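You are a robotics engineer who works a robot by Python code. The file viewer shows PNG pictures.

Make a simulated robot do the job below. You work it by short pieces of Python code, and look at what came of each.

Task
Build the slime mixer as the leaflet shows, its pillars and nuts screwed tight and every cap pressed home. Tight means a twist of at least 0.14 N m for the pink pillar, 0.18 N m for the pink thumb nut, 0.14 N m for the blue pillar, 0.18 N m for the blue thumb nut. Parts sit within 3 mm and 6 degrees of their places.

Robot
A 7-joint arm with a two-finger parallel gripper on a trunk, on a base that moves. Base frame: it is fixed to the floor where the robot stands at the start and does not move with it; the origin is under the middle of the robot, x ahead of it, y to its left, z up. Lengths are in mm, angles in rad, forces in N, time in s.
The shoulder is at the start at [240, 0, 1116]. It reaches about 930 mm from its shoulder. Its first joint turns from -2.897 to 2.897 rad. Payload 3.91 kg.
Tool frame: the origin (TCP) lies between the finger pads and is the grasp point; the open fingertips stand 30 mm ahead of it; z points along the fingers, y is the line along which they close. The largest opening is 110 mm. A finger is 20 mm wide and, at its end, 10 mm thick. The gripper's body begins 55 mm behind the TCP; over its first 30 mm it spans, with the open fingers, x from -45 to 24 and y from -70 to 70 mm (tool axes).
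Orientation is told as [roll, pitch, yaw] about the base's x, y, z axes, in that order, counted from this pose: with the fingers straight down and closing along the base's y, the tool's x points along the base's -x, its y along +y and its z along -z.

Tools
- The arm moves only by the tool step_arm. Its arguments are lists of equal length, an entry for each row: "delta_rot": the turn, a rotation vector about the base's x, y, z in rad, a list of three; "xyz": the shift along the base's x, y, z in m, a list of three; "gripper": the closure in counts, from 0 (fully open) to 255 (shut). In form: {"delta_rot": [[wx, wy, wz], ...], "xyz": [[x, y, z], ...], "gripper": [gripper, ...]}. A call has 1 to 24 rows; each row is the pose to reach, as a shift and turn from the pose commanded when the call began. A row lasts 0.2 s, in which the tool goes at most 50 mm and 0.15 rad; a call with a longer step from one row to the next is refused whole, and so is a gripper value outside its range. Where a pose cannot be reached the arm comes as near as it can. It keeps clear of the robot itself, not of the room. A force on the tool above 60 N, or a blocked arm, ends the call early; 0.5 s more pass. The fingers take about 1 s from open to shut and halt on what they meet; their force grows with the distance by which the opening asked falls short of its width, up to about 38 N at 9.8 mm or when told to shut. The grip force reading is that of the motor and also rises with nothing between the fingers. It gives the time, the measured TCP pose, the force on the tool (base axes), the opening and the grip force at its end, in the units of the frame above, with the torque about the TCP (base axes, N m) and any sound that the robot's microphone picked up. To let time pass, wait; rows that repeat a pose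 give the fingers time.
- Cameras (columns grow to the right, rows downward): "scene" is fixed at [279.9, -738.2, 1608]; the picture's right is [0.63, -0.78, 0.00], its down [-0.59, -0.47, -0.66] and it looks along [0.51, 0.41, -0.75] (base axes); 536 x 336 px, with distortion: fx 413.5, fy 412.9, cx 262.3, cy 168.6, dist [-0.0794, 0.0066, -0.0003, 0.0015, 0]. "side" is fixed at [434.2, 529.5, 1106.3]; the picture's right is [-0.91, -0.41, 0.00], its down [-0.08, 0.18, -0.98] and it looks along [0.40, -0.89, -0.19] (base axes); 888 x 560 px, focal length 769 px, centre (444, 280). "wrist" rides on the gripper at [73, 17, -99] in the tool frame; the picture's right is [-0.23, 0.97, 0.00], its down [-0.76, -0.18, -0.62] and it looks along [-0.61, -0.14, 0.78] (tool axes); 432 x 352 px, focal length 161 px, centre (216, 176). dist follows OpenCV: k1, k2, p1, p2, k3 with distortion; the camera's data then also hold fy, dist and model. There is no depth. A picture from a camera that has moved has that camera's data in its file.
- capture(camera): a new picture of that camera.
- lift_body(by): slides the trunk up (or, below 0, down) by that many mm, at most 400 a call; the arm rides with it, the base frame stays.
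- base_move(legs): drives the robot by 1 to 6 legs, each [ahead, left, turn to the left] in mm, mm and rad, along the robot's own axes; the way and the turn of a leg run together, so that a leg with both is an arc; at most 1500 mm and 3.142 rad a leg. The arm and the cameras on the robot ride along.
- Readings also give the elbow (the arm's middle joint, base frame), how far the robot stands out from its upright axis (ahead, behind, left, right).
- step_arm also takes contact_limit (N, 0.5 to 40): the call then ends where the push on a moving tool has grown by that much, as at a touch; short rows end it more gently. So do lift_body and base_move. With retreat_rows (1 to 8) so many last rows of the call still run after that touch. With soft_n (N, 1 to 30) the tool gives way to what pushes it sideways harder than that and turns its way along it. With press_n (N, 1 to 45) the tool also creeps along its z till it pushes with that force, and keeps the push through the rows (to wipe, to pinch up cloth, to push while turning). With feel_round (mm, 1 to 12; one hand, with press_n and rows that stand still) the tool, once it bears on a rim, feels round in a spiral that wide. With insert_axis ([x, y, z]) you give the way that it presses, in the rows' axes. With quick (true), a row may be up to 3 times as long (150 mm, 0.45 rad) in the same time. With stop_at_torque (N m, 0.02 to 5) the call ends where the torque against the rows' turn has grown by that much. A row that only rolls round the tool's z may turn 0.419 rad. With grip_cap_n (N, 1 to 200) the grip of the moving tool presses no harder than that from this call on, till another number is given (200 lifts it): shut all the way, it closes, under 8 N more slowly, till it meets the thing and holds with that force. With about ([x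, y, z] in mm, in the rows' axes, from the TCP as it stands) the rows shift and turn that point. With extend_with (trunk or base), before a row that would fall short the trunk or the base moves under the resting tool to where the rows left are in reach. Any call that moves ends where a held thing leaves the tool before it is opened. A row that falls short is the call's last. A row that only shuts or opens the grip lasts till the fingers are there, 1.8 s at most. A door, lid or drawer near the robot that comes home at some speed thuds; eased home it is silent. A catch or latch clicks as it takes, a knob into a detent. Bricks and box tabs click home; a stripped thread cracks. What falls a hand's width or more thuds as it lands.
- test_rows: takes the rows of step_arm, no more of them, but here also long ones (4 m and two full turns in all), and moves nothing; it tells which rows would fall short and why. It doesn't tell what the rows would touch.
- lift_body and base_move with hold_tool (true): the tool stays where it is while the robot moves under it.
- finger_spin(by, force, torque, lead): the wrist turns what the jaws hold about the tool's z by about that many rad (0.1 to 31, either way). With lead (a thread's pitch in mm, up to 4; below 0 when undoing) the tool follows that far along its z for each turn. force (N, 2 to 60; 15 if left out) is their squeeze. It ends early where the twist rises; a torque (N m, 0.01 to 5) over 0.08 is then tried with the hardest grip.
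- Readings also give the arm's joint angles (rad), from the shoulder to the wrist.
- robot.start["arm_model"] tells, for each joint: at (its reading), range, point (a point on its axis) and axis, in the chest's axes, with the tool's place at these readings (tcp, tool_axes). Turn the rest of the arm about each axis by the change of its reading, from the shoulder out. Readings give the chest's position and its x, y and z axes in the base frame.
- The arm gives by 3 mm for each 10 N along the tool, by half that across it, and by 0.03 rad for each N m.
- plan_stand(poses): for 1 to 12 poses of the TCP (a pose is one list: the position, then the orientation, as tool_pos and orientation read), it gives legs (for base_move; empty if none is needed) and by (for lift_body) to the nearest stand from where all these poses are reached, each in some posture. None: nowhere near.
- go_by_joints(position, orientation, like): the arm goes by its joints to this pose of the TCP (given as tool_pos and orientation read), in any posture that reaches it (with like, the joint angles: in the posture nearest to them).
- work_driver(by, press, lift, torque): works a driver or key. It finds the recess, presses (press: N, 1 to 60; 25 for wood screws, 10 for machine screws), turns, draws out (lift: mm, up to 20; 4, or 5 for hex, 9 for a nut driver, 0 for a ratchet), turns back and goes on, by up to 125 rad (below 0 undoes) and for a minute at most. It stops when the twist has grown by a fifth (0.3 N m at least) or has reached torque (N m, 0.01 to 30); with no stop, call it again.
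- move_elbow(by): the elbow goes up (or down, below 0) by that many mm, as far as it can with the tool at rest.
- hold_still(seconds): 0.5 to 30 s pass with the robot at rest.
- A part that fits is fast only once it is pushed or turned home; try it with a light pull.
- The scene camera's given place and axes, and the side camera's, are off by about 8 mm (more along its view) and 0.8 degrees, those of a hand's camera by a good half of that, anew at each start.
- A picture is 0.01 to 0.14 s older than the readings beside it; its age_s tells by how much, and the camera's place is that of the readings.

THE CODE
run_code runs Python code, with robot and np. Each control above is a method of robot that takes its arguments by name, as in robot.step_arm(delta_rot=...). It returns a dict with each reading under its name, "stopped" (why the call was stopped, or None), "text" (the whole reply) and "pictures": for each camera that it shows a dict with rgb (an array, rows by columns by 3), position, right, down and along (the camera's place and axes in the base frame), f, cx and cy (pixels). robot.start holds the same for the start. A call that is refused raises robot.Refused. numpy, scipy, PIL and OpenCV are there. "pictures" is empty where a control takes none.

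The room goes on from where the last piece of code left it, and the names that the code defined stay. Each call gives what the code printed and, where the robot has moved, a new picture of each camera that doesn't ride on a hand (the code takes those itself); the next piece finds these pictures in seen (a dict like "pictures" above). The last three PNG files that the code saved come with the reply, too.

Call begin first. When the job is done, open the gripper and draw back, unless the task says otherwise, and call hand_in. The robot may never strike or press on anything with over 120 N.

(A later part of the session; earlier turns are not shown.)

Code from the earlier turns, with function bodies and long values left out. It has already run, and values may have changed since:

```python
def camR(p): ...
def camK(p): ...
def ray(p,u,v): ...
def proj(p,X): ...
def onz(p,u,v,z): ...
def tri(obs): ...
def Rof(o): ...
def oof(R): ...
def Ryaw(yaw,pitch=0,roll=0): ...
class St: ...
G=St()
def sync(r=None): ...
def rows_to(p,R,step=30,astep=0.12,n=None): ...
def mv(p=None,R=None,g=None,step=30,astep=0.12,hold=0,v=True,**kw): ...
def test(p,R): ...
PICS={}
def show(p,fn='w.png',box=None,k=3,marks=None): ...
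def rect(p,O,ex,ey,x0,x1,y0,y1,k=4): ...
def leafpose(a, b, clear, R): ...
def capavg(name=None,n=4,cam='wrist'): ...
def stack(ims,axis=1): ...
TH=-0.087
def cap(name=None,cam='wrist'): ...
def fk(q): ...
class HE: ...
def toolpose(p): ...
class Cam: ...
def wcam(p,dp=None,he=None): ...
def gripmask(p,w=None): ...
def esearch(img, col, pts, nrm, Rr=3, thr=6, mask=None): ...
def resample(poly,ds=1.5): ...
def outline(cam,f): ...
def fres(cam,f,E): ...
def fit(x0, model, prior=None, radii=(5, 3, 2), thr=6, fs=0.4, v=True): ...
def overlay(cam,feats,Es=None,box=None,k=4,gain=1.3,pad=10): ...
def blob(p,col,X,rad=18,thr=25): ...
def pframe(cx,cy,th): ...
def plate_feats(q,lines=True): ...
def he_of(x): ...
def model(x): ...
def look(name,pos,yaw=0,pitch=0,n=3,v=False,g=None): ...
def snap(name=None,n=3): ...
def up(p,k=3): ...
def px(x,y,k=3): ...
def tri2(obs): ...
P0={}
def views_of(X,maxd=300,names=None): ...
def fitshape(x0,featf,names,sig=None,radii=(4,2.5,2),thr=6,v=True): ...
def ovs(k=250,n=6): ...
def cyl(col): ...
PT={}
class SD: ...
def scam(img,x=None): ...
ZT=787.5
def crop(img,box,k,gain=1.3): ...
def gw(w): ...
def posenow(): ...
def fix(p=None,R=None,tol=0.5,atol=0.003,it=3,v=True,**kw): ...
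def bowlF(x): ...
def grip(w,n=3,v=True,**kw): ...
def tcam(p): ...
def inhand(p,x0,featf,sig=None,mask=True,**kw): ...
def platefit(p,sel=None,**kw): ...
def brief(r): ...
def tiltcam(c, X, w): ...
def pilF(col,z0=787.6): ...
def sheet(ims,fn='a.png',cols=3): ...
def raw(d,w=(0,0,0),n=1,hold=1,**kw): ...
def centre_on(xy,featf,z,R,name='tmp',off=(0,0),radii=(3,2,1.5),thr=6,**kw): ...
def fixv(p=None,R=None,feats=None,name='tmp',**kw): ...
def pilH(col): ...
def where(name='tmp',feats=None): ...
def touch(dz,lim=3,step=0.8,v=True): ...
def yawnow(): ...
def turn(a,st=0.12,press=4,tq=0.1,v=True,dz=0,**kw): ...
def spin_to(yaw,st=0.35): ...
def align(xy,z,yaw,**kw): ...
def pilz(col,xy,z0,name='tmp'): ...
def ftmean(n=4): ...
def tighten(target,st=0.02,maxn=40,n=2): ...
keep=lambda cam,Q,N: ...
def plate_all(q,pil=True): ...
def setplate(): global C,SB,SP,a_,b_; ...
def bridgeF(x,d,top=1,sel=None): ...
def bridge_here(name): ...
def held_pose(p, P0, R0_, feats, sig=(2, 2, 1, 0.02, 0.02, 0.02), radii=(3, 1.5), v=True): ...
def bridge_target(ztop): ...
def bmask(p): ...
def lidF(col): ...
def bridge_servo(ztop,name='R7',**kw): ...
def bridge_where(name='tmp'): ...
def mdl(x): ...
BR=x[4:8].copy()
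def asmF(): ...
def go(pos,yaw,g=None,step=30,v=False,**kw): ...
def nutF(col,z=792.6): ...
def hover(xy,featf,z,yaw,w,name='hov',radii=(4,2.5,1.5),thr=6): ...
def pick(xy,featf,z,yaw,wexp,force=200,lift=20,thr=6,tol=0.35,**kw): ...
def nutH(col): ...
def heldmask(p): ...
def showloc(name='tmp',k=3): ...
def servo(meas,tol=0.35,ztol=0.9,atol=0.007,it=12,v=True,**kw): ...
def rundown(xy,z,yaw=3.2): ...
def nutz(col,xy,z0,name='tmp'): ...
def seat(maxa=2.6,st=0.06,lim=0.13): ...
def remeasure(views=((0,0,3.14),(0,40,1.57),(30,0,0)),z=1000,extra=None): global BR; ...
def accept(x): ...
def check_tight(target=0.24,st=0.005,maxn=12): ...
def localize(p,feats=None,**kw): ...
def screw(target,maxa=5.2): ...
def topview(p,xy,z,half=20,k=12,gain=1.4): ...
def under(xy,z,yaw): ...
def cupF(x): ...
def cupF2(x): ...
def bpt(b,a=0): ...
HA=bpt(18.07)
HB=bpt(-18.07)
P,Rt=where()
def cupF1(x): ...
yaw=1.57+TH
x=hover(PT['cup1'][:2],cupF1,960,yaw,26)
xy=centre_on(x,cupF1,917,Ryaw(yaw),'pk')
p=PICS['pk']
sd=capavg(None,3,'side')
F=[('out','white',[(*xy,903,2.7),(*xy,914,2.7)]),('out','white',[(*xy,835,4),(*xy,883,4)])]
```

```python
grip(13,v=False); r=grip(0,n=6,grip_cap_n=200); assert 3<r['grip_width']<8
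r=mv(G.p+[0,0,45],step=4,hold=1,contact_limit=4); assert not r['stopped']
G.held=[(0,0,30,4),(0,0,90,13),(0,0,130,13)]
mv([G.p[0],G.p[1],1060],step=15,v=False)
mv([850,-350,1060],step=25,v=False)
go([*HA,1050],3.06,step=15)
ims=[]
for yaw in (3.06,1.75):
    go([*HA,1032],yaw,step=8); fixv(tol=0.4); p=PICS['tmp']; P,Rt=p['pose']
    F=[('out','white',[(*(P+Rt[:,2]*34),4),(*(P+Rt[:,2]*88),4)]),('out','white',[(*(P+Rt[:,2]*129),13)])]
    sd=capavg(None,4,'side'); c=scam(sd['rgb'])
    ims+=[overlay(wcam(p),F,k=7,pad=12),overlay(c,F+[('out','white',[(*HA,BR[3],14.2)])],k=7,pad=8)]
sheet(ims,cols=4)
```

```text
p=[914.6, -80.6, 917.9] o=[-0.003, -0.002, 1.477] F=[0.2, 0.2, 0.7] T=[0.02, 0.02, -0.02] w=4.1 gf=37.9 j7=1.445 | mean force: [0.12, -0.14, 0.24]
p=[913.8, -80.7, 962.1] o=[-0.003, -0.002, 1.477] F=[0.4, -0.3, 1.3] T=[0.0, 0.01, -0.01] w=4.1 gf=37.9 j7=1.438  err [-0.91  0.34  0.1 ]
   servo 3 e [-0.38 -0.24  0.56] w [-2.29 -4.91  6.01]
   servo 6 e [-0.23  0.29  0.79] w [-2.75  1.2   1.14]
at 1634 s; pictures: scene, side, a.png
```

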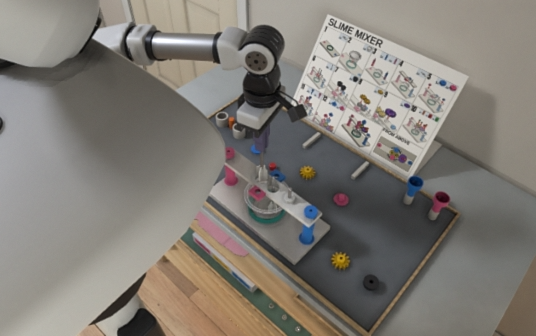

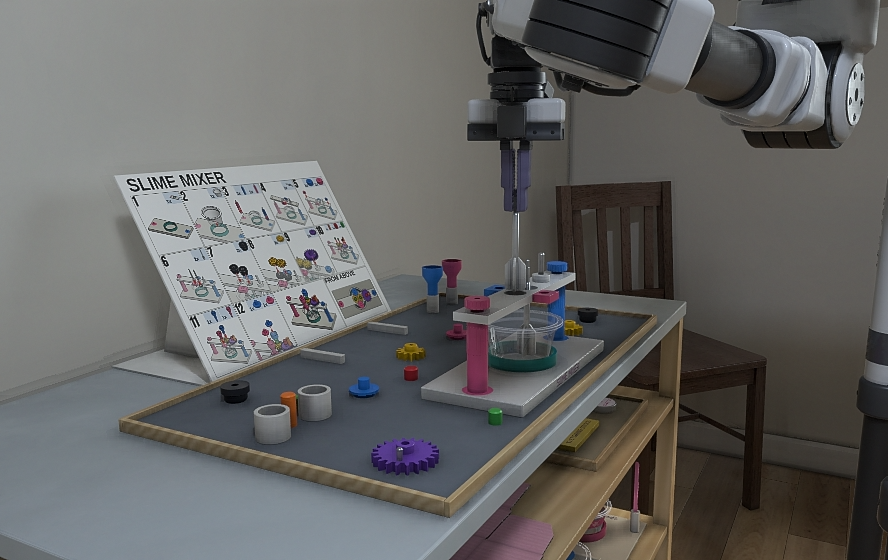

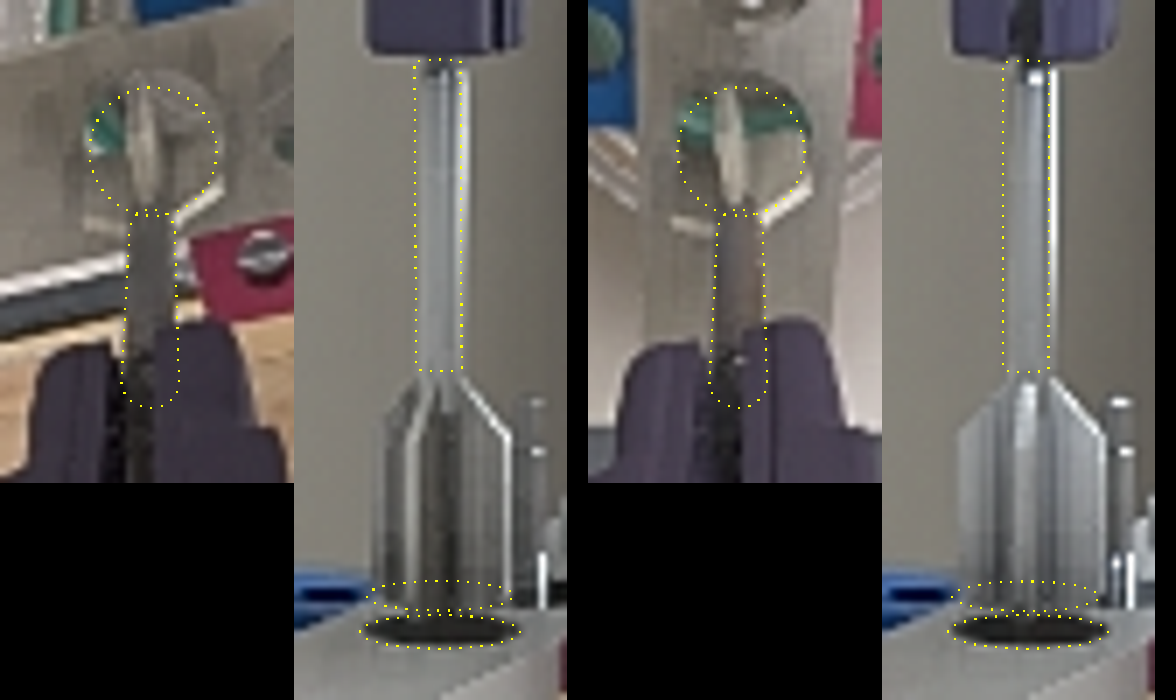

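```python
r=mv([*HA,1018],step=2,contact_limit=2.5); assert not r['stopped']
r=mv([*HA,975],step=4,contact_limit=3); assert not r['stopped']
r=mv([*HA,941],step=6,contact_limit=3,hold=1); assert not r['stopped']
fixv(tol=0.35)
r=touch(8,lim=2,step=0.6)
P,Rt=where(); print(P[:2]-HA,P[2])
assert 935<P[2]<939.5
grip(3,n=2,v=False); grip(8,n=2,v=False); grip(20,n=2)
G.held=None
mv(G.p+[0,0,45],step=8,v=False)
p=snap('b1'); localize(p,v=False); sd=capavg(None,3,'side')
F=sum([[('out','white',[(*H_,923,2.7),(*H_,933,2.7)]),('out','white',[(*H_,855,4),(*H_,903,4)])] for H_ in (HA,HB)],[])
sheet([overlay(wcam(p),F,k=8,pad=25),overlay(scam(sd['rgb']),F,box=(480,230,570,370),k=6)])
```

```text
p=[747.7, -362.4, 1017.2] o=[-0.003, -0.003, 1.749] F=[0.4, -0.4, 0.1] T=[0.0, -0.02, -0.01] w=4.1 gf=38.1 j7=0.22  err [-1.04  0.01 -0.8 ]
p=[747.9, -363.1, 974.8] o=[-0.003, -0.003, 1.749] F=[0.1, 0.2, -0.9] T=[-0.01, -0.02, 0.0] w=4.1 gf=37.7 j7=0.215  err [-0.84 -0.69 -0.2 ]
p=[748.7, -362.5, 939.8] o=[-0.003, -0.003, 1.749] F=[0.3, 0.5, -0.1] T=[0.0, -0.04, 0.0] w=4.1 gf=38.0 j7=0.216  err [-0.04 -0.09 -1.2 ]
   servo 10 e [-0.37 -0.48 -0.16] w [-2.84  0.85  0.74]
p=[747.7, -361.8, 937.9] o=[-0.003, -0.003, 1.749] F=[-0.6, 0.2, 0.2] T=[0.03, 0.0, 0.0] w=4.1 gf=38.4 j7=0.216 | stopped in row 10: the force on the tool changed by as much as was asked
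[0.   0.44] 936.8915858257353
p=[747.6, -361.8, 937.9] o=[-0.003, -0.003, 1.749] F=[0.3, 0.1, 0.9] T=[0.0, -0.02, -0.01] w=19.7 gf=0.1 j7=0.216 | mean force: [0.17, 0.0, -0.03]
at 1652 s; pictures: scene, side, a.png
```

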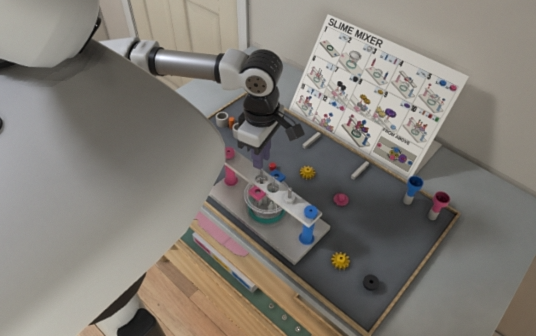

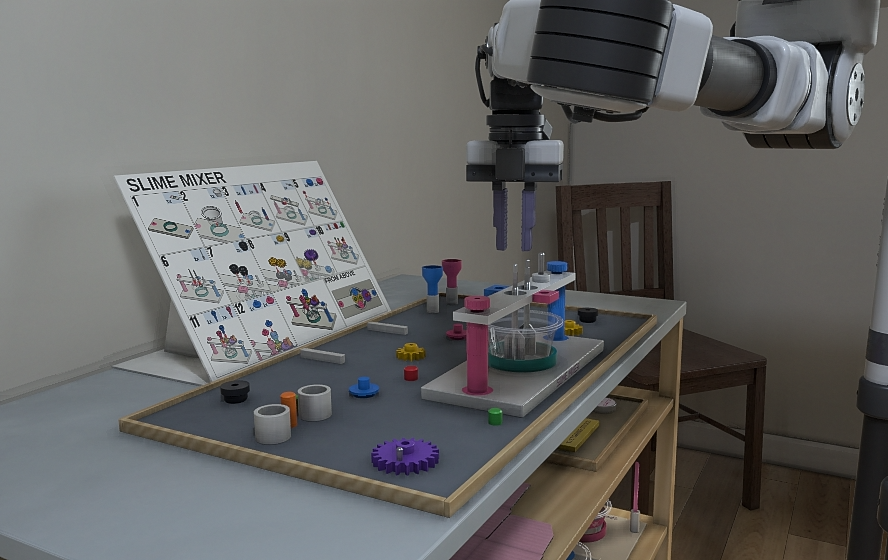

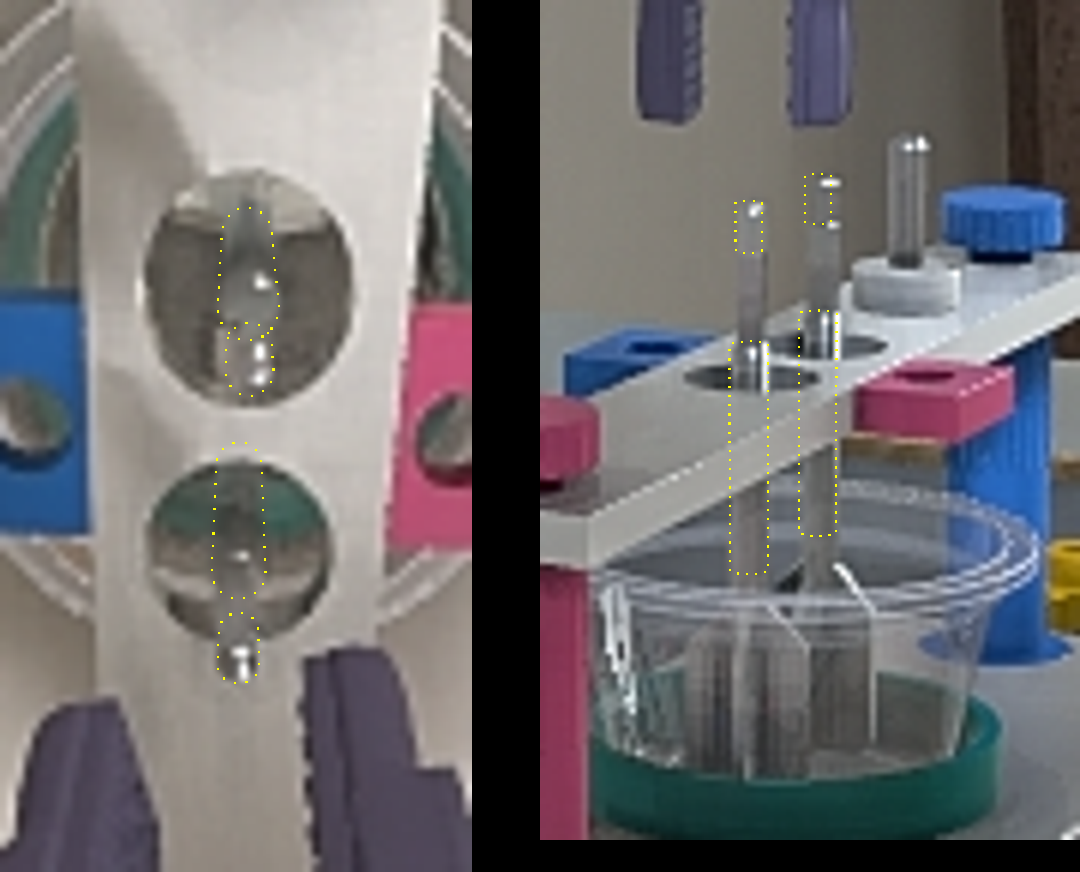

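```python
VIEWS=[k for k in PICS if 'mask' in PICS[k] and k not in('tmp','h','pk','hov')]
def bushF(x): return [('out','black',[(x[0],x[1],x[2],x[4]),(x[0],x[1],x[3],x[4])]),('in','white',[(x[0],x[1],x[3],x[5])])]
ims=[]
for k in ('black1','black2'):
    X=P0[k].copy(); names=views_of(X,300)[:8]
    x=fitshape([X[0],X[1],797.5,806.5,17,4.3],bushF,names,thr=2.5); PT[k]=x; print(k,names,x,fit.sd)
    ims+=[overlay(c,F,E,k=260,gain=2.8) for (c,m,F),E in list(zip(fit.m,fit.Es))[:5]]
    c=scam(PICS['side0']['rgb']); ims.append(overlay(c,bushF(x)+[('out','black',[(x[0],x[1],ZT,13.7),(x[0],x[1],x[2],13.7)])],k=260,gain=2.5))
sheet(ims,cols=6)
```

```text
n 555 med|e| 0.25 inl 0.89
black1 ['P7', 'P8', 'P6', 'R2', 'S5', 'S8', 'be2', 'S7'] [1023.77 -155.58  797.33  807.16   16.63    4.11] [0.06 0.06 0.36 0.22 0.06 0.08]
n 700 med|e| 0.31 inl 0.84
black2 ['B6', 'B7', 'B5', 'S3', 'B4', 'B3', 'S3b', 'B2'] [ 732.16 -676.35  797.62  805.13   17.02    4.38] [0.07 0.06 0.33 0.19 0.07 0.07]
at 1652 s; pictures: a.png
```

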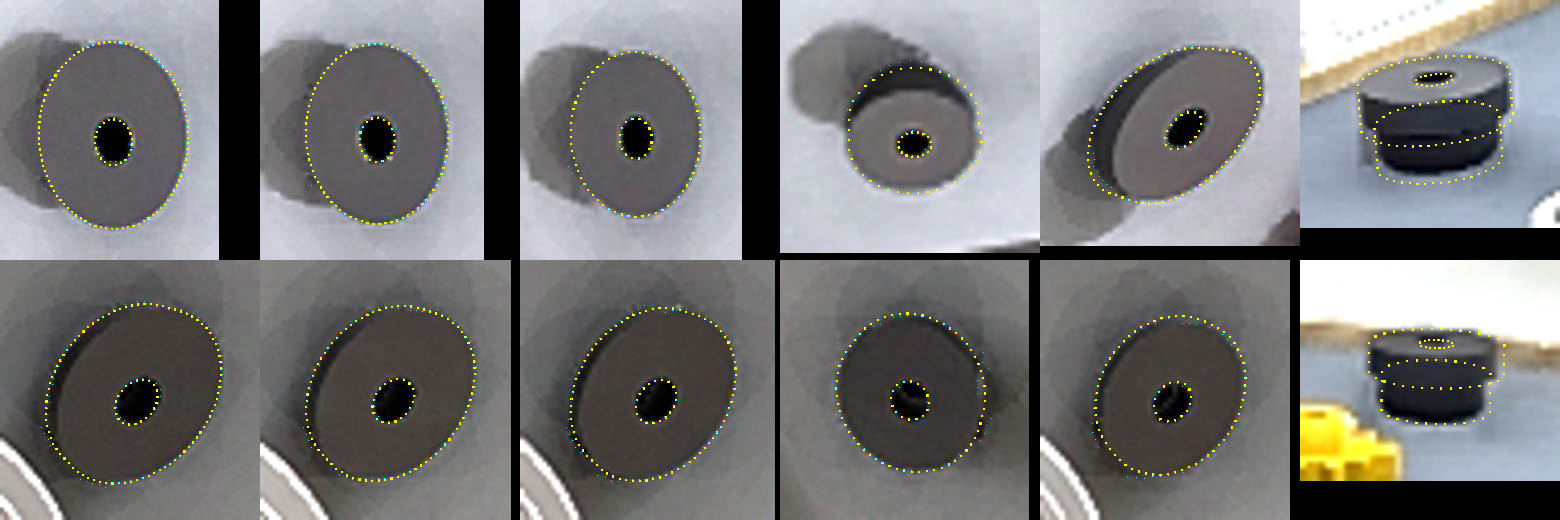

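```python
def bushF2(x): return bushF([x[0],x[1],797.5,806,16.9,4.3])
def bushH(x): return [('out','black',[(x[0],x[1],x[2]+8.5,16.9),(x[0],x[1],x[2],16.9)]),('in','white',[(x[0],x[1],x[2],4.3)])]
YB=BR[2]+np.pi/2
mv([G.p[0],G.p[1],1000],v=False); go([760,-640,990],YB)
x=hover(PT['black2'][:2],bushF2,865,YB,52,thr=2.5)
assert np.linalg.norm(x-PT['black2'][:2])<3
Pz=pick(x,bushF2,828.7,YB,34,thr=2.5)
p=snap('h'); h=inhand(p,[0,0,Pz-806],bushH,sig=[2,2,.4],radii=(2.5,1.5),thr=2.5); print(Pz,h,fit.sd)
sheet([up(p,2.5)]+[overlay(c,F,E,k=500,gain=2.8) for (c,m,F),E in zip(fit.m,fit.Es)],'a.png')
```

```text
n 80 med|e| 0.15 inl 0.93
   hover fit [ 732.77 -675.82] [0.61 0.53]
   servo 3 e [ 0.24 -0.16 -0.8 ] w [-3.83  0.96  3.47]
   part at [ 732.83 -676.41] edges 82
p=[732.5, -676.3, 829.7] o=[-0.001, -0.003, 1.484] F=[0.4, -0.2, 0.3] T=[-0.01, 0.03, -0.02] w=31.6 gf=37.9 j7=-0.206 | mean force: [0.06, 0.08, -0.08]
n 61 med|e| 0.23 inl 0.98
829.4979427393932 [ 0.05 -0.05 23.81] [0.22 0.16 0.35]
at 1665 s; pictures: scene, side, a.png
```

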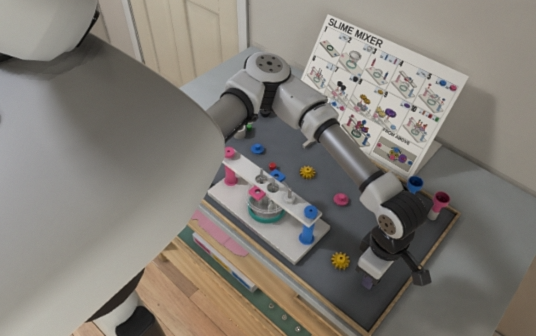

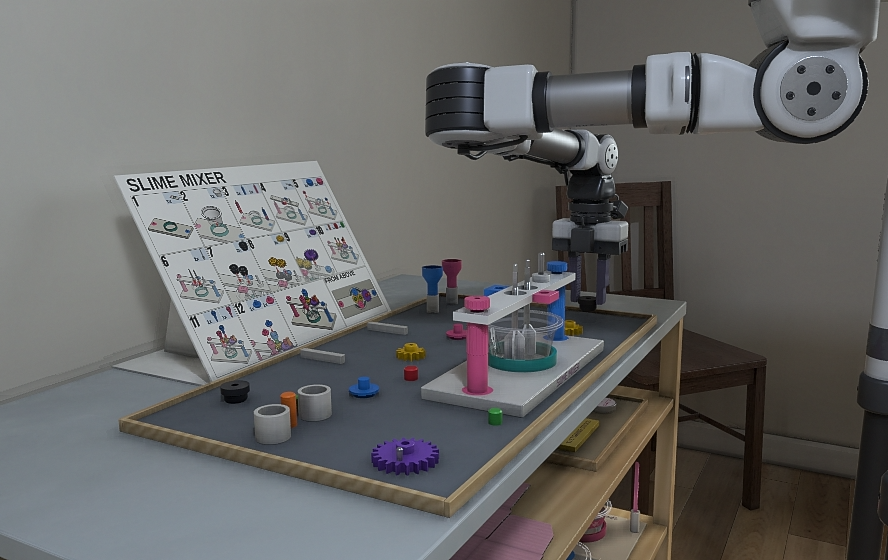

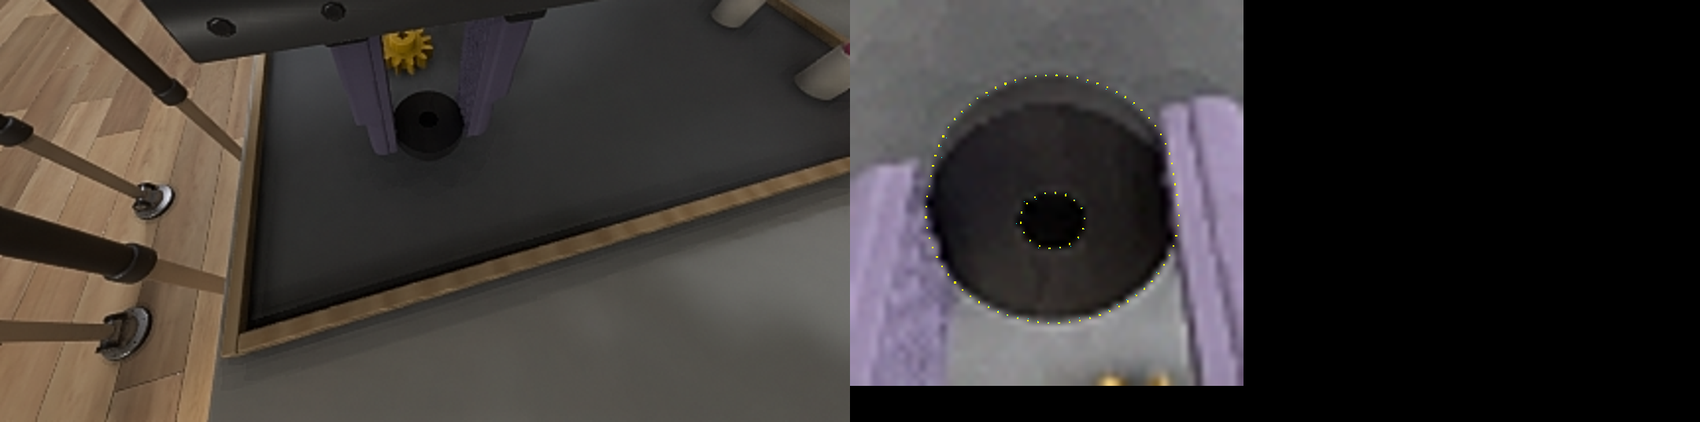

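```python
G.held=[(0,0,23,17),(0,0,42,17)]
mv([G.p[0],G.p[1],1000],step=20,v=False)
tg=HB+[-0.5,0.3]
go([*tg,1000],YB,step=25); mv([*tg,978.5],step=8,hold=1,v=False)
fixv(tol=0.3)
ims=[crop(capavg(None,3,'side')['rgb'],(495,215,565,305),7)]
r=touch(9,lim=2,step=0.8); P,Rt=where(); print(P[:2]-HB,'bush bottom',P[2]-42.2)
if not r['stopped']:
    fixv([*tg,G.p[2]],tol=0.3)
    r=touch(12,lim=2,step=0.8); P,Rt=where(); print(P[:2]-HB,'bush bottom',P[2]-42.2)
ims+=[crop(capavg(None,3,'side')['rgb'],(495,215,565,305),7),crop(PICS['tmp']['rgb'],(175,80,265,180),6,2)]
sheet(ims)
```

```text
servo 10 e [-0.4   0.17 -0.09] w [-3.14  0.01  2.86]
p=[746.0, -396.2, 969.2] o=[-0.001, -0.003, 1.484] F=[-0.5, -0.5, -0.5] T=[0.02, 0.0, -0.01] w=31.6 gf=38.0 j7=0.358
[-0.23 -0.14] bush bottom 926.9875383206877
   servo 10 e [-0.18  0.36 -0.33] w [-3.57 -0.44  2.87]
p=[746.5, -398.7, 959.6] o=[-0.001, -0.003, 1.484] F=[-0.3, 0.4, -0.1] T=[0.02, 0.01, 0.01] w=31.6 gf=38.0 j7=0.358
[-0.18 -0.22] bush bottom 916.8737217654917
at 1687 s; pictures: scene, side, a.png
```

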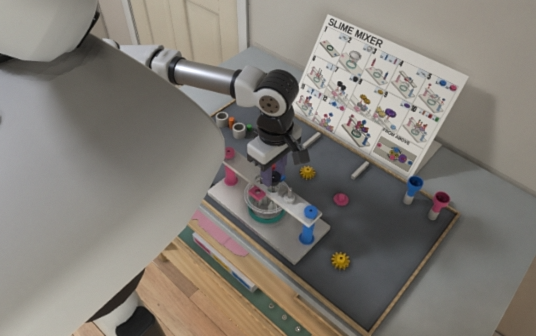

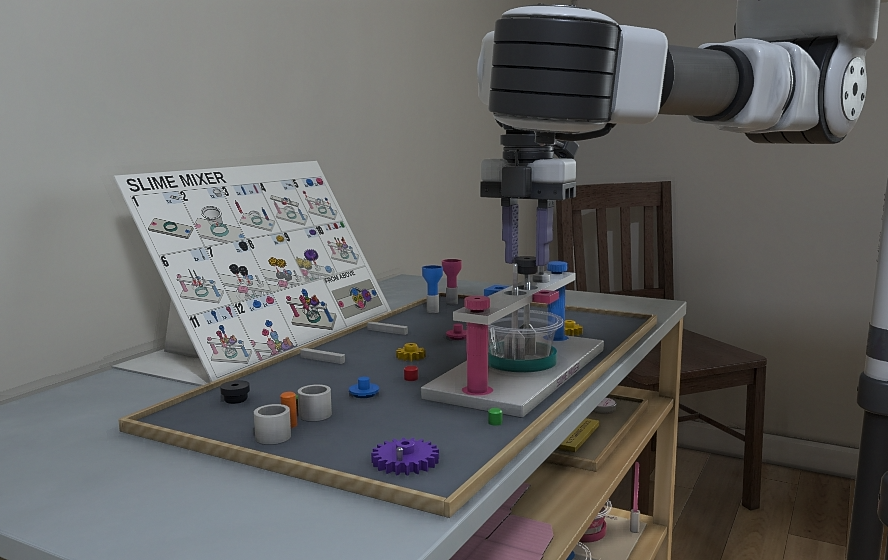

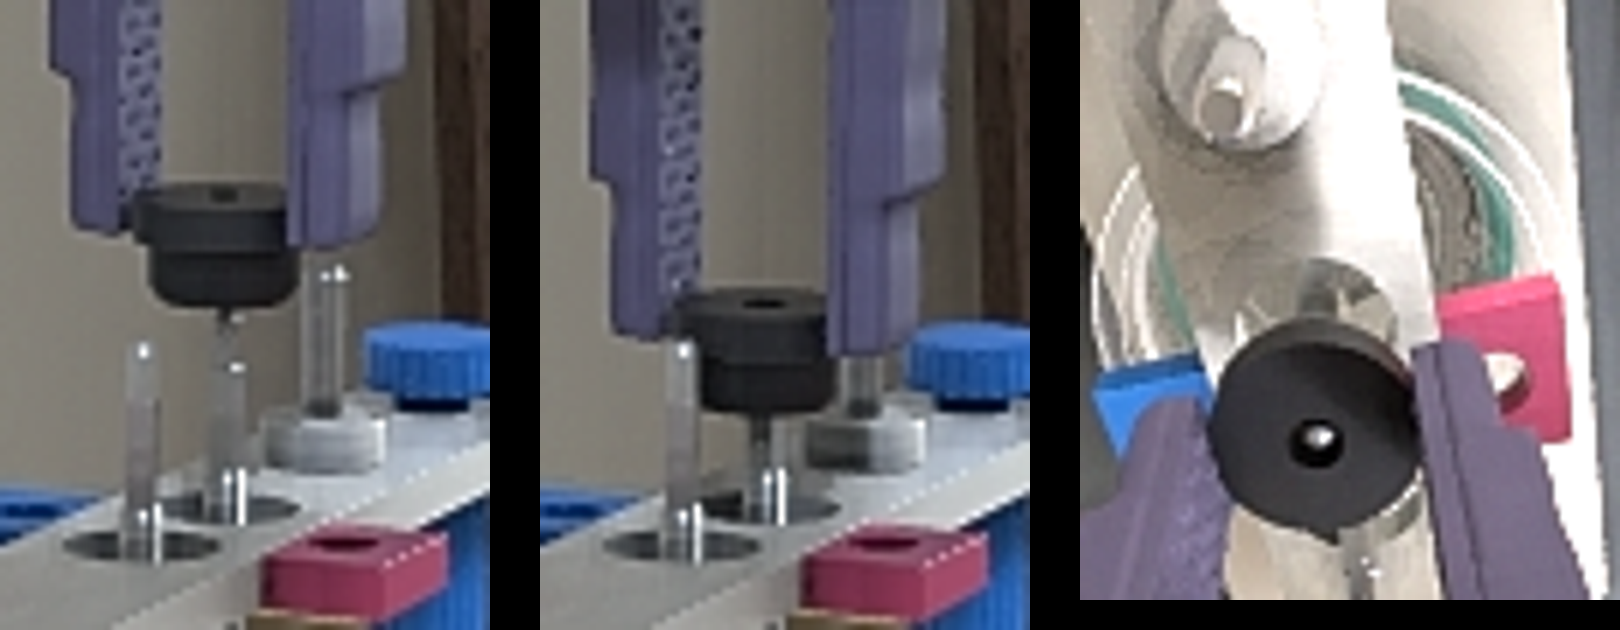

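```python
def bush_in(H_,bz):
    r=mv([*H_,897.8+bz],step=1.2,contact_limit=2.5,hold=1)
    if r['stopped']: return
    fixv([*H_,897.5+bz],tol=0.25)
    r=touch(14,lim=4,step=0.7); P,Rt=where(); print(P[:2]-H_,'flange above bridge',P[2]-bz+10-BR[3])
bush_in(HB,42.2)
sheet([crop(capavg(None,3,'side')['rgb'],(495,235,565,325),7),crop(PICS['tmp']['rgb'],(175,80,265,180),6,2)])
```

```text
p=[745.5, -397.2, 940.4] o=[-0.001, -0.003, 1.484] F=[-0.4, 0.7, 0.0] T=[0.01, 0.0, 0.01] w=31.6 gf=38.7 j7=0.358  err [-0.22  1.22  0.4 ]
   servo 0 e [ 0.1   0.09 -0.21] w [-3.88  0.11  3.2 ]
p=[746.0, -397.9, 929.3] o=[-0.001, -0.003, 1.484] F=[0.1, -0.7, -0.4] T=[-0.01, 0.0, -0.01] w=31.6 gf=37.9 j7=0.361 | stopped in row 20: the force on the tool changed by as much as was asked
[0.6  0.27] flange above bridge 0.5924273228298489
at 1695 s; pictures: scene, side, a.png
```

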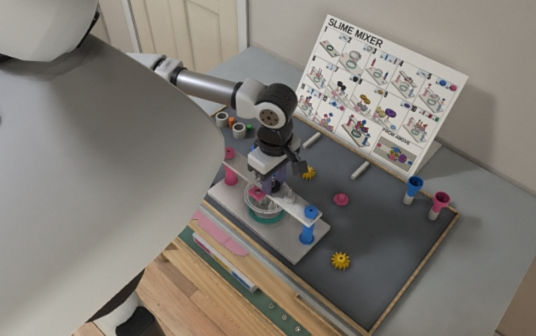

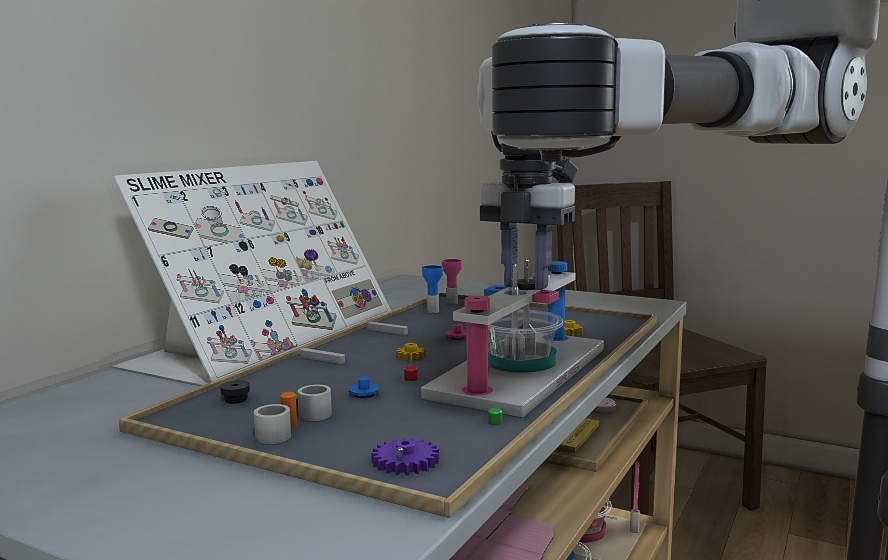

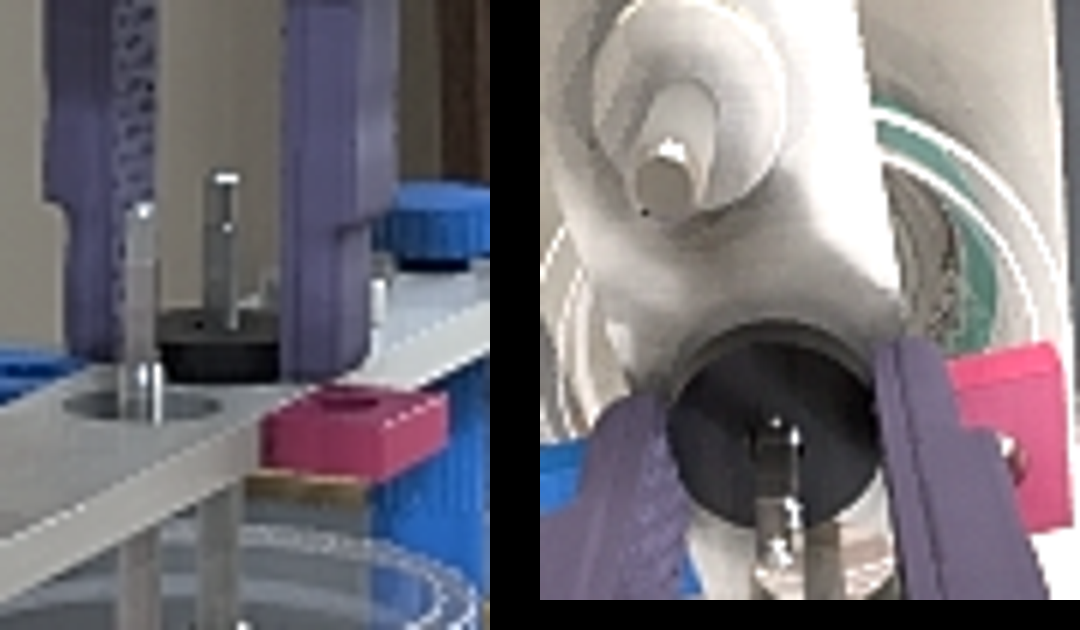

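```python
def press(N,n=5):
    r=raw([0,0,0],n=n,hold=0,press_n=N); print(brief(r)); return r
press(8); P,Rt=where(); print(P[:2]-HB,'flange above bridge',P[2]-32.2-BR[3])
raw([0,0,2],hold=1)
grip(50)
G.held=None
mv(G.p+[0,0,70],step=8,v=False)
go([950,-200,1000],YB)
x=hover(PT['black1'][:2],bushF2,865,YB-0.5,52,thr=2.5)
sheet([up(PICS['hov'],2.5)]+[overlay(c,F,E,k=500,gain=2.8) for (c,m,F),E in zip(fit.m,fit.Es)],'a.png')
```

```text
p=[746.0, -397.9, 929.3] o=[-0.001, -0.003, 1.484] F=[-0.2, 0.7, 8.2] T=[-0.02, 0.02, -0.03] w=31.6 gf=38.4 j7=0.361 | mean force: [0.42, 0.4, 7.29]
[0.63 0.27] flange above bridge 0.5893051734668688
p=[745.0, -398.9, 928.8] o=[-0.001, -0.003, 1.484] F=[-1.0, -0.1, 1.3] T=[-0.04, -0.03, 0.02] w=49.6 gf=0.1 j7=0.358 | mean force: [0.15, 0.21, 1.32]
n 77 med|e| 0.17 inl 0.92
   hover fit [1023.54 -155.26] [-0.24  0.32]
at 1704 s; pictures: scene, side, a.png
```

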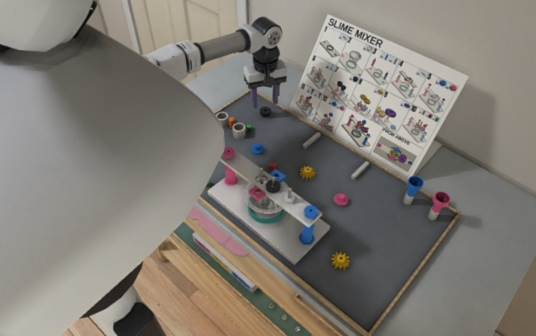

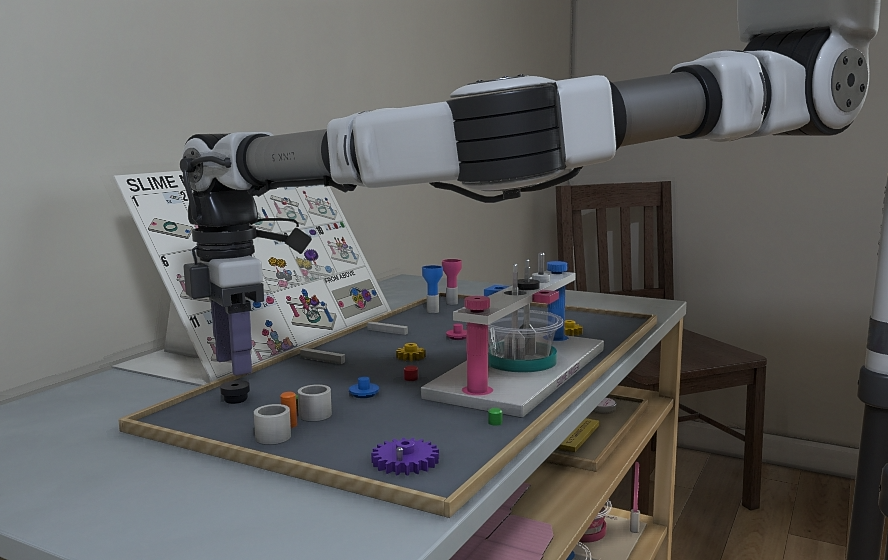

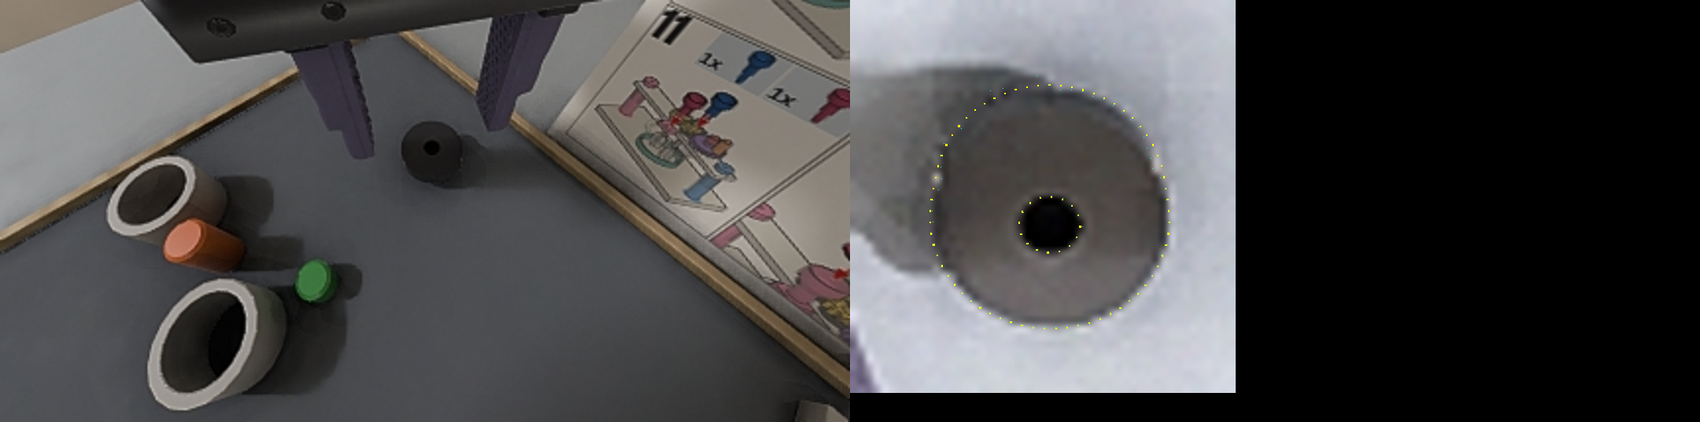

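```python
print(G.last['elbow'])
Pz=pick(x,bushF2,829,YB-0.5,34,thr=2.5)
p=snap('h'); h=inhand(p,[0,0,Pz-806],bushH,sig=[2,2,.4],radii=(2.5,1.5),thr=2.5); print(Pz,h,fit.sd)
ims=[overlay(c,F,E,k=400,gain=2.8) for (c,m,F),E in zip(fit.m,fit.Es)]
bz=h[2]+18.5
G.held=[(0,0,23,17),(0,0,42,17)]
mv([G.p[0]-20,G.p[1],1000],step=20,v=False)
tg=HA+[-0.1,0.2]-(Ryaw(YB)@[h[0],h[1],0])[:2]
go([*tg,1000],YB,step=25); mv([*tg,936.5+bz],step=8,hold=1,v=False)
fixv(tol=0.3)
ims+=[crop(capavg(None,3,'side')['rgb'],(485,215,555,305),6)]
r=touch(9,lim=2,step=0.8); P,Rt=where(); print(P[:2]-HA,'bush bottom',P[2]-bz)
if not r['stopped']:
    fixv([*tg,G.p[2]],tol=0.3)
    r=touch(12,lim=2,step=0.8); P,Rt=where(); print(P[:2]-HA,'bush bottom',P[2]-bz)
if not r['stopped']: bush_in(HA-(Ryaw(YB)@[h[0],h[1],0])[:2],bz)
ims+=[crop(capavg(None,3,'side')['rgb'],(485,215,555,305),6),crop(PICS['tmp']['rgb'],(175,80,265,180),5,2)]
sheet(ims,cols=4)
```

```text
[665.8, -101.7, 1094.8]
   servo 1 e [-0.2   0.26  0.26] w [-3.6  -3.63 -5.12]
   part at [1025.22 -154.73] edges 68
p=[1024.4, -155.0, 828.4] o=[0.004, -0.002, 0.983] F=[0.1, -0.4, -0.6] T=[0.0, 0.02, -0.01] w=31.7 gf=38.4 j7=1.918 | mean force: [-0.11, 0.16, 0.11]
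n 55 med|e| 0.18 inl 0.96
828.7445585718489 [-0.19 -0.16 22.85] [0.24 0.16 0.35]
   servo 6 e [-0.1  -0.04 -0.36] w [-0.14 -3.23 -0.05]
p=[749.0, -361.7, 970.3] o=[0.003, 0.001, 1.487] F=[0.6, -0.3, 0.2] T=[0.02, -0.03, -0.02] w=31.7 gf=37.5 j7=0.487
[0.09 0.37] bush bottom 928.49980169357
   servo 7 e [-0.11 -0.43  0.35] w [-0.41 -2.99  0.43]
p=[747.9, -362.8, 955.7] o=[0.003, 0.001, 1.487] F=[-0.5, 0.1, 0.3] T=[0.01, -0.02, -0.01] w=31.7 gf=38.0 j7=0.483
[-0.6   0.08] bush bottom 914.2505350926904
p=[748.6, -361.7, 938.0] o=[0.003, 0.001, 1.487] F=[0.1, 0.4, -0.4] T=[0.04, -0.02, -0.02] w=31.7 gf=37.9 j7=0.482  err [ 0.04  0.89 -1.15]
   servo 6 e [0.18 0.1  0.08] w [ 0.18 -2.67  0.12]
p=[749.0, -361.3, 927.5] o=[0.003, 0.001, 1.487] F=[0.2, 0.7, 0.1] T=[-0.04, 0.0, -0.01] w=31.7 gf=38.4 j7=0.483 | stopped in row 19: the force on the tool changed by as much as was asked
[0.08 1.28] flange above bridge 0.47137386709857765
at 1741 s; pictures: scene, side, a.png
```

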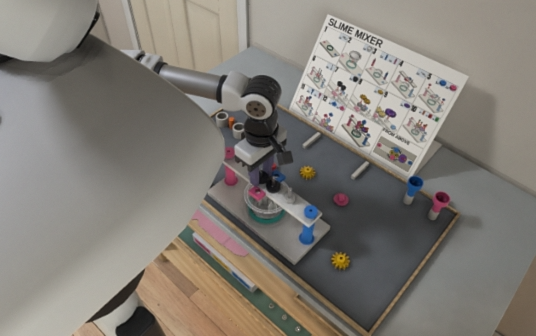

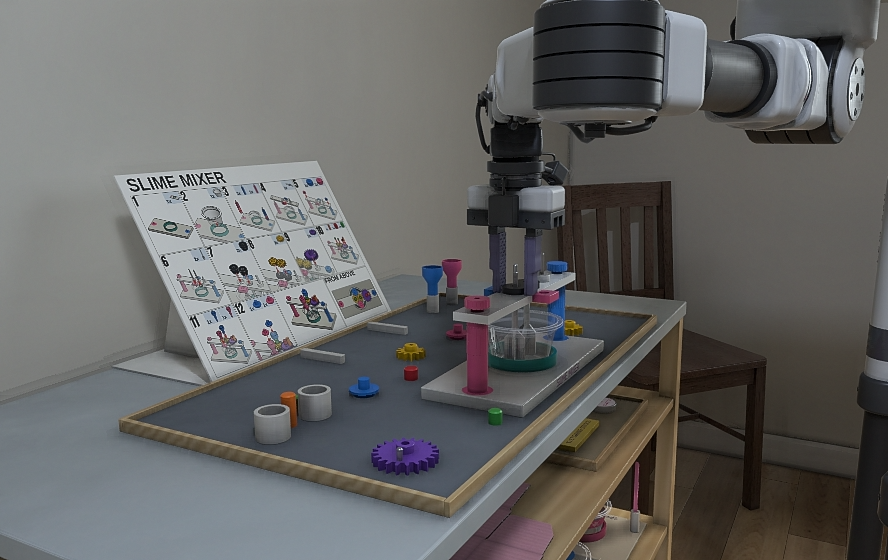

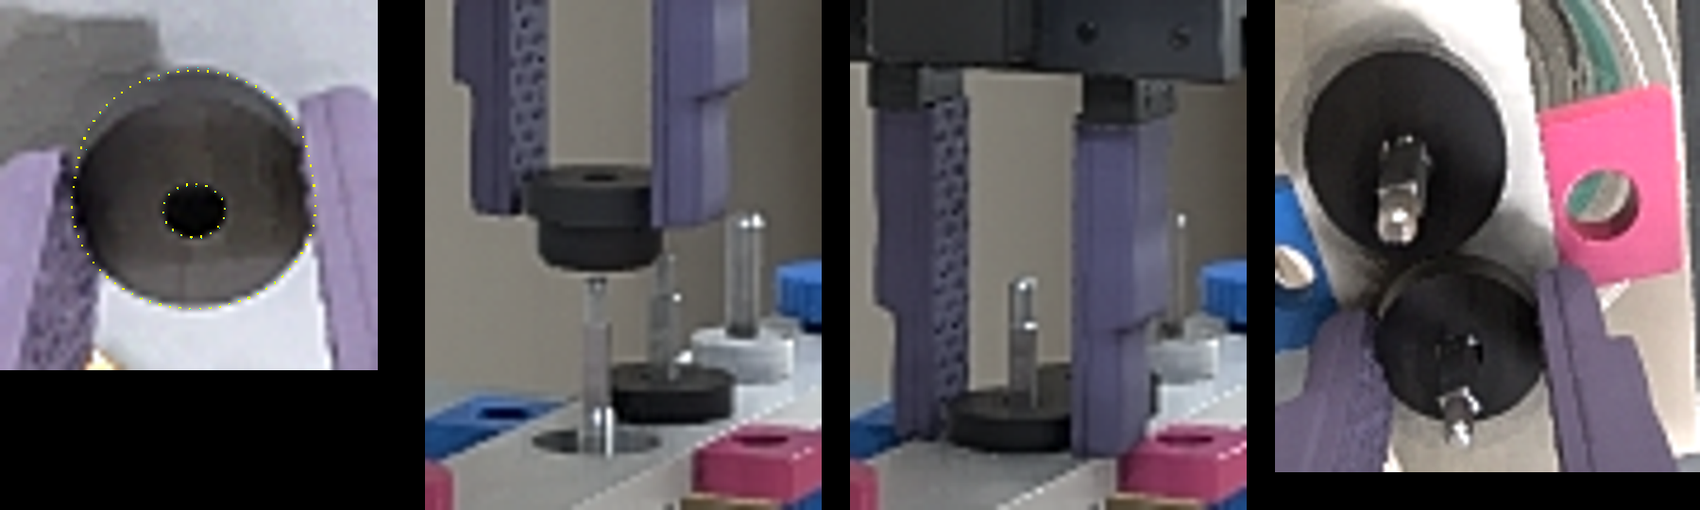

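```python
press(6); P,Rt=where(); print(P[:2]-HA,'flange above bridge',P[2]-bz+10-BR[3])
raw([0,0,2.5],hold=1)
grip(50)
G.held=None
mv(G.p+[0,0,70],step=8,v=False)
def overlook(xy,name,z=905,yaw=TH):
    q=under(xy,z,yaw)
    if np.linalg.norm(G.p[:2]-q[:2])>60 or abs(yawnow()-yaw)>.05: go([q[0],q[1],max(G.p[2],1000)],yaw)
    go(q,yaw,step=15); p=snap(name,6); localize(p,v=False); return p
a=overlook(HA,'sqA'); b=overlook(HB,'sqB')
sheet([topview(a,HA,922,10,30,1.8),topview(b,HB,922,10,30,1.8)],'a.png')
up(b).save('b.png')
```

```text
p=[748.9, -361.3, 927.5] o=[0.001, 0.001, 1.487] F=[0.4, 0.1, 5.4] T=[0.03, -0.03, -0.02] w=31.7 gf=38.7 j7=0.483 | mean force: [0.01, -0.17, 5.29]
[-0.13  1.1 ] flange above bridge 0.4687397954825201
p=[748.8, -360.9, 928.6] o=[0.003, 0.002, 1.487] F=[-0.1, -0.3, -0.1] T=[0.03, 0.0, 0.01] w=49.6 gf=0.0 j7=0.485 | mean force: [-0.1, -0.35, -0.12]
at 1753 s; pictures: scene, side, a.png, b.png
```

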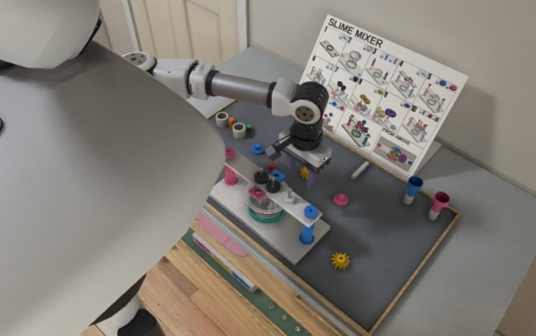

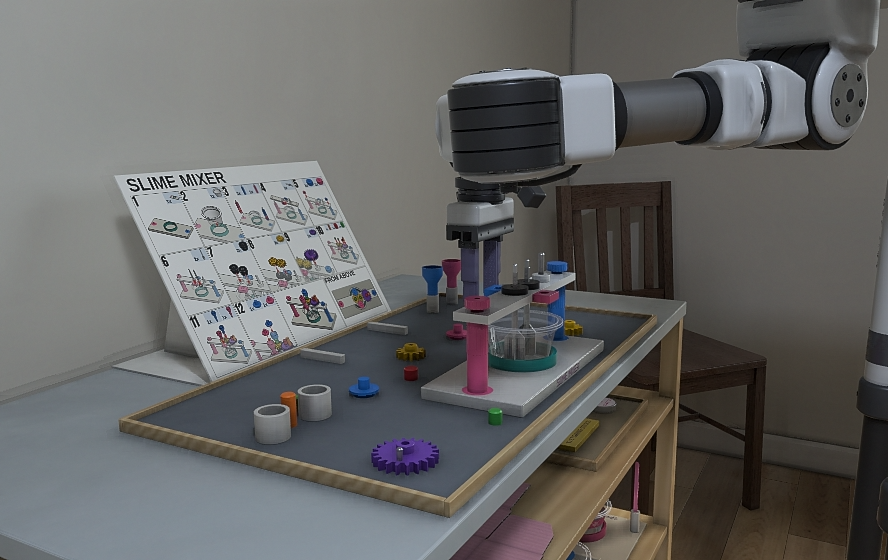

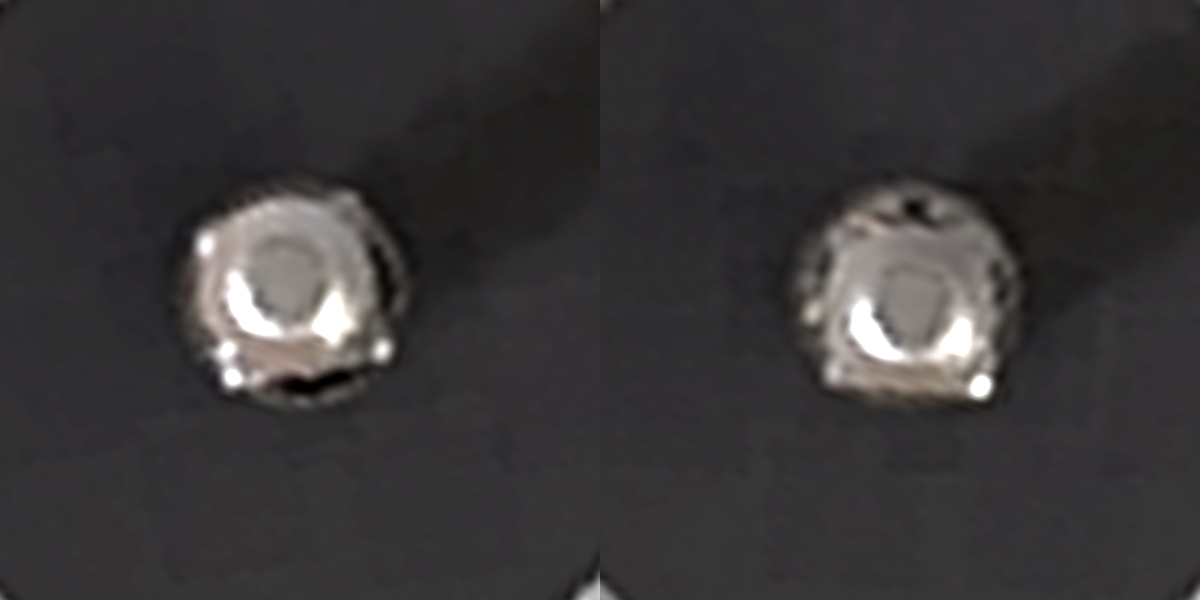

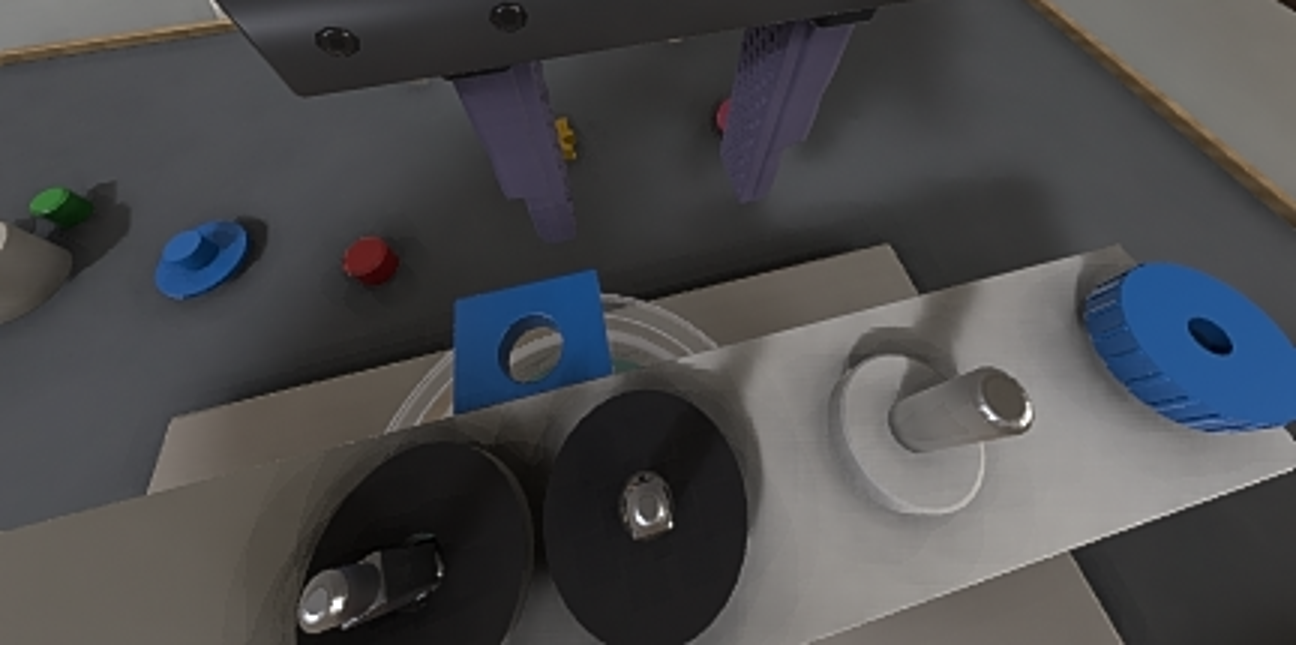

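```python
SQA,SQB=0.181,-0.078
def overtray(xy,name,z,yaw):
    q=under(xy,z,yaw); go([q[0],q[1],G.p[2]],yaw); go(q,yaw,step=15); return snap(name,6)
mv(G.p+[10,0,60],step=15,v=False)
Y1=P0['yel1'][:2]; Y2=P0['yel2'][:2]
a=overtray(Y1,'y1',850,TH)
mv(G.p+[0,0,130],v=False)
b=overtray(Y2,'y2',860,4.4)
sheet([topview(a,Y1,805,25,14,1.5),topview(b,Y2,805,25,14,1.5)],'a.png')
```

```text
GO: p=[700.7, -657.5, 979.6] o=[-0.003, 0.002, -1.923] F=[0.4, -0.1, -0.2] T=[0.02, 0.01, 0.0] w=49.6 gf=0.1 j7=-3.011 | out of reach, approached as far as the arm can: row 19 (row 19: joint 2, 7 at its end (1 is at the shoulder); short by 4.0 mm and 0.035 rad)
!! far from commanded [ 699.72 -660.41  860.  ]
GO: p=[703.5, -657.5, 942.5] o=[-0.008, -0.006, -1.933] F=[-0.4, -0.6, 0.7] T=[0.04, -0.01, 0.01] w=49.6 gf=0.0 j7=-3.016 | out of reach, approached as far as the arm can: row 3 (row 3: joint 2, 7 at its end (1 is at the shoulder); short by 8.0 mm and 0.017 rad)
at 1769 s; pictures: scene, side, a.png
```

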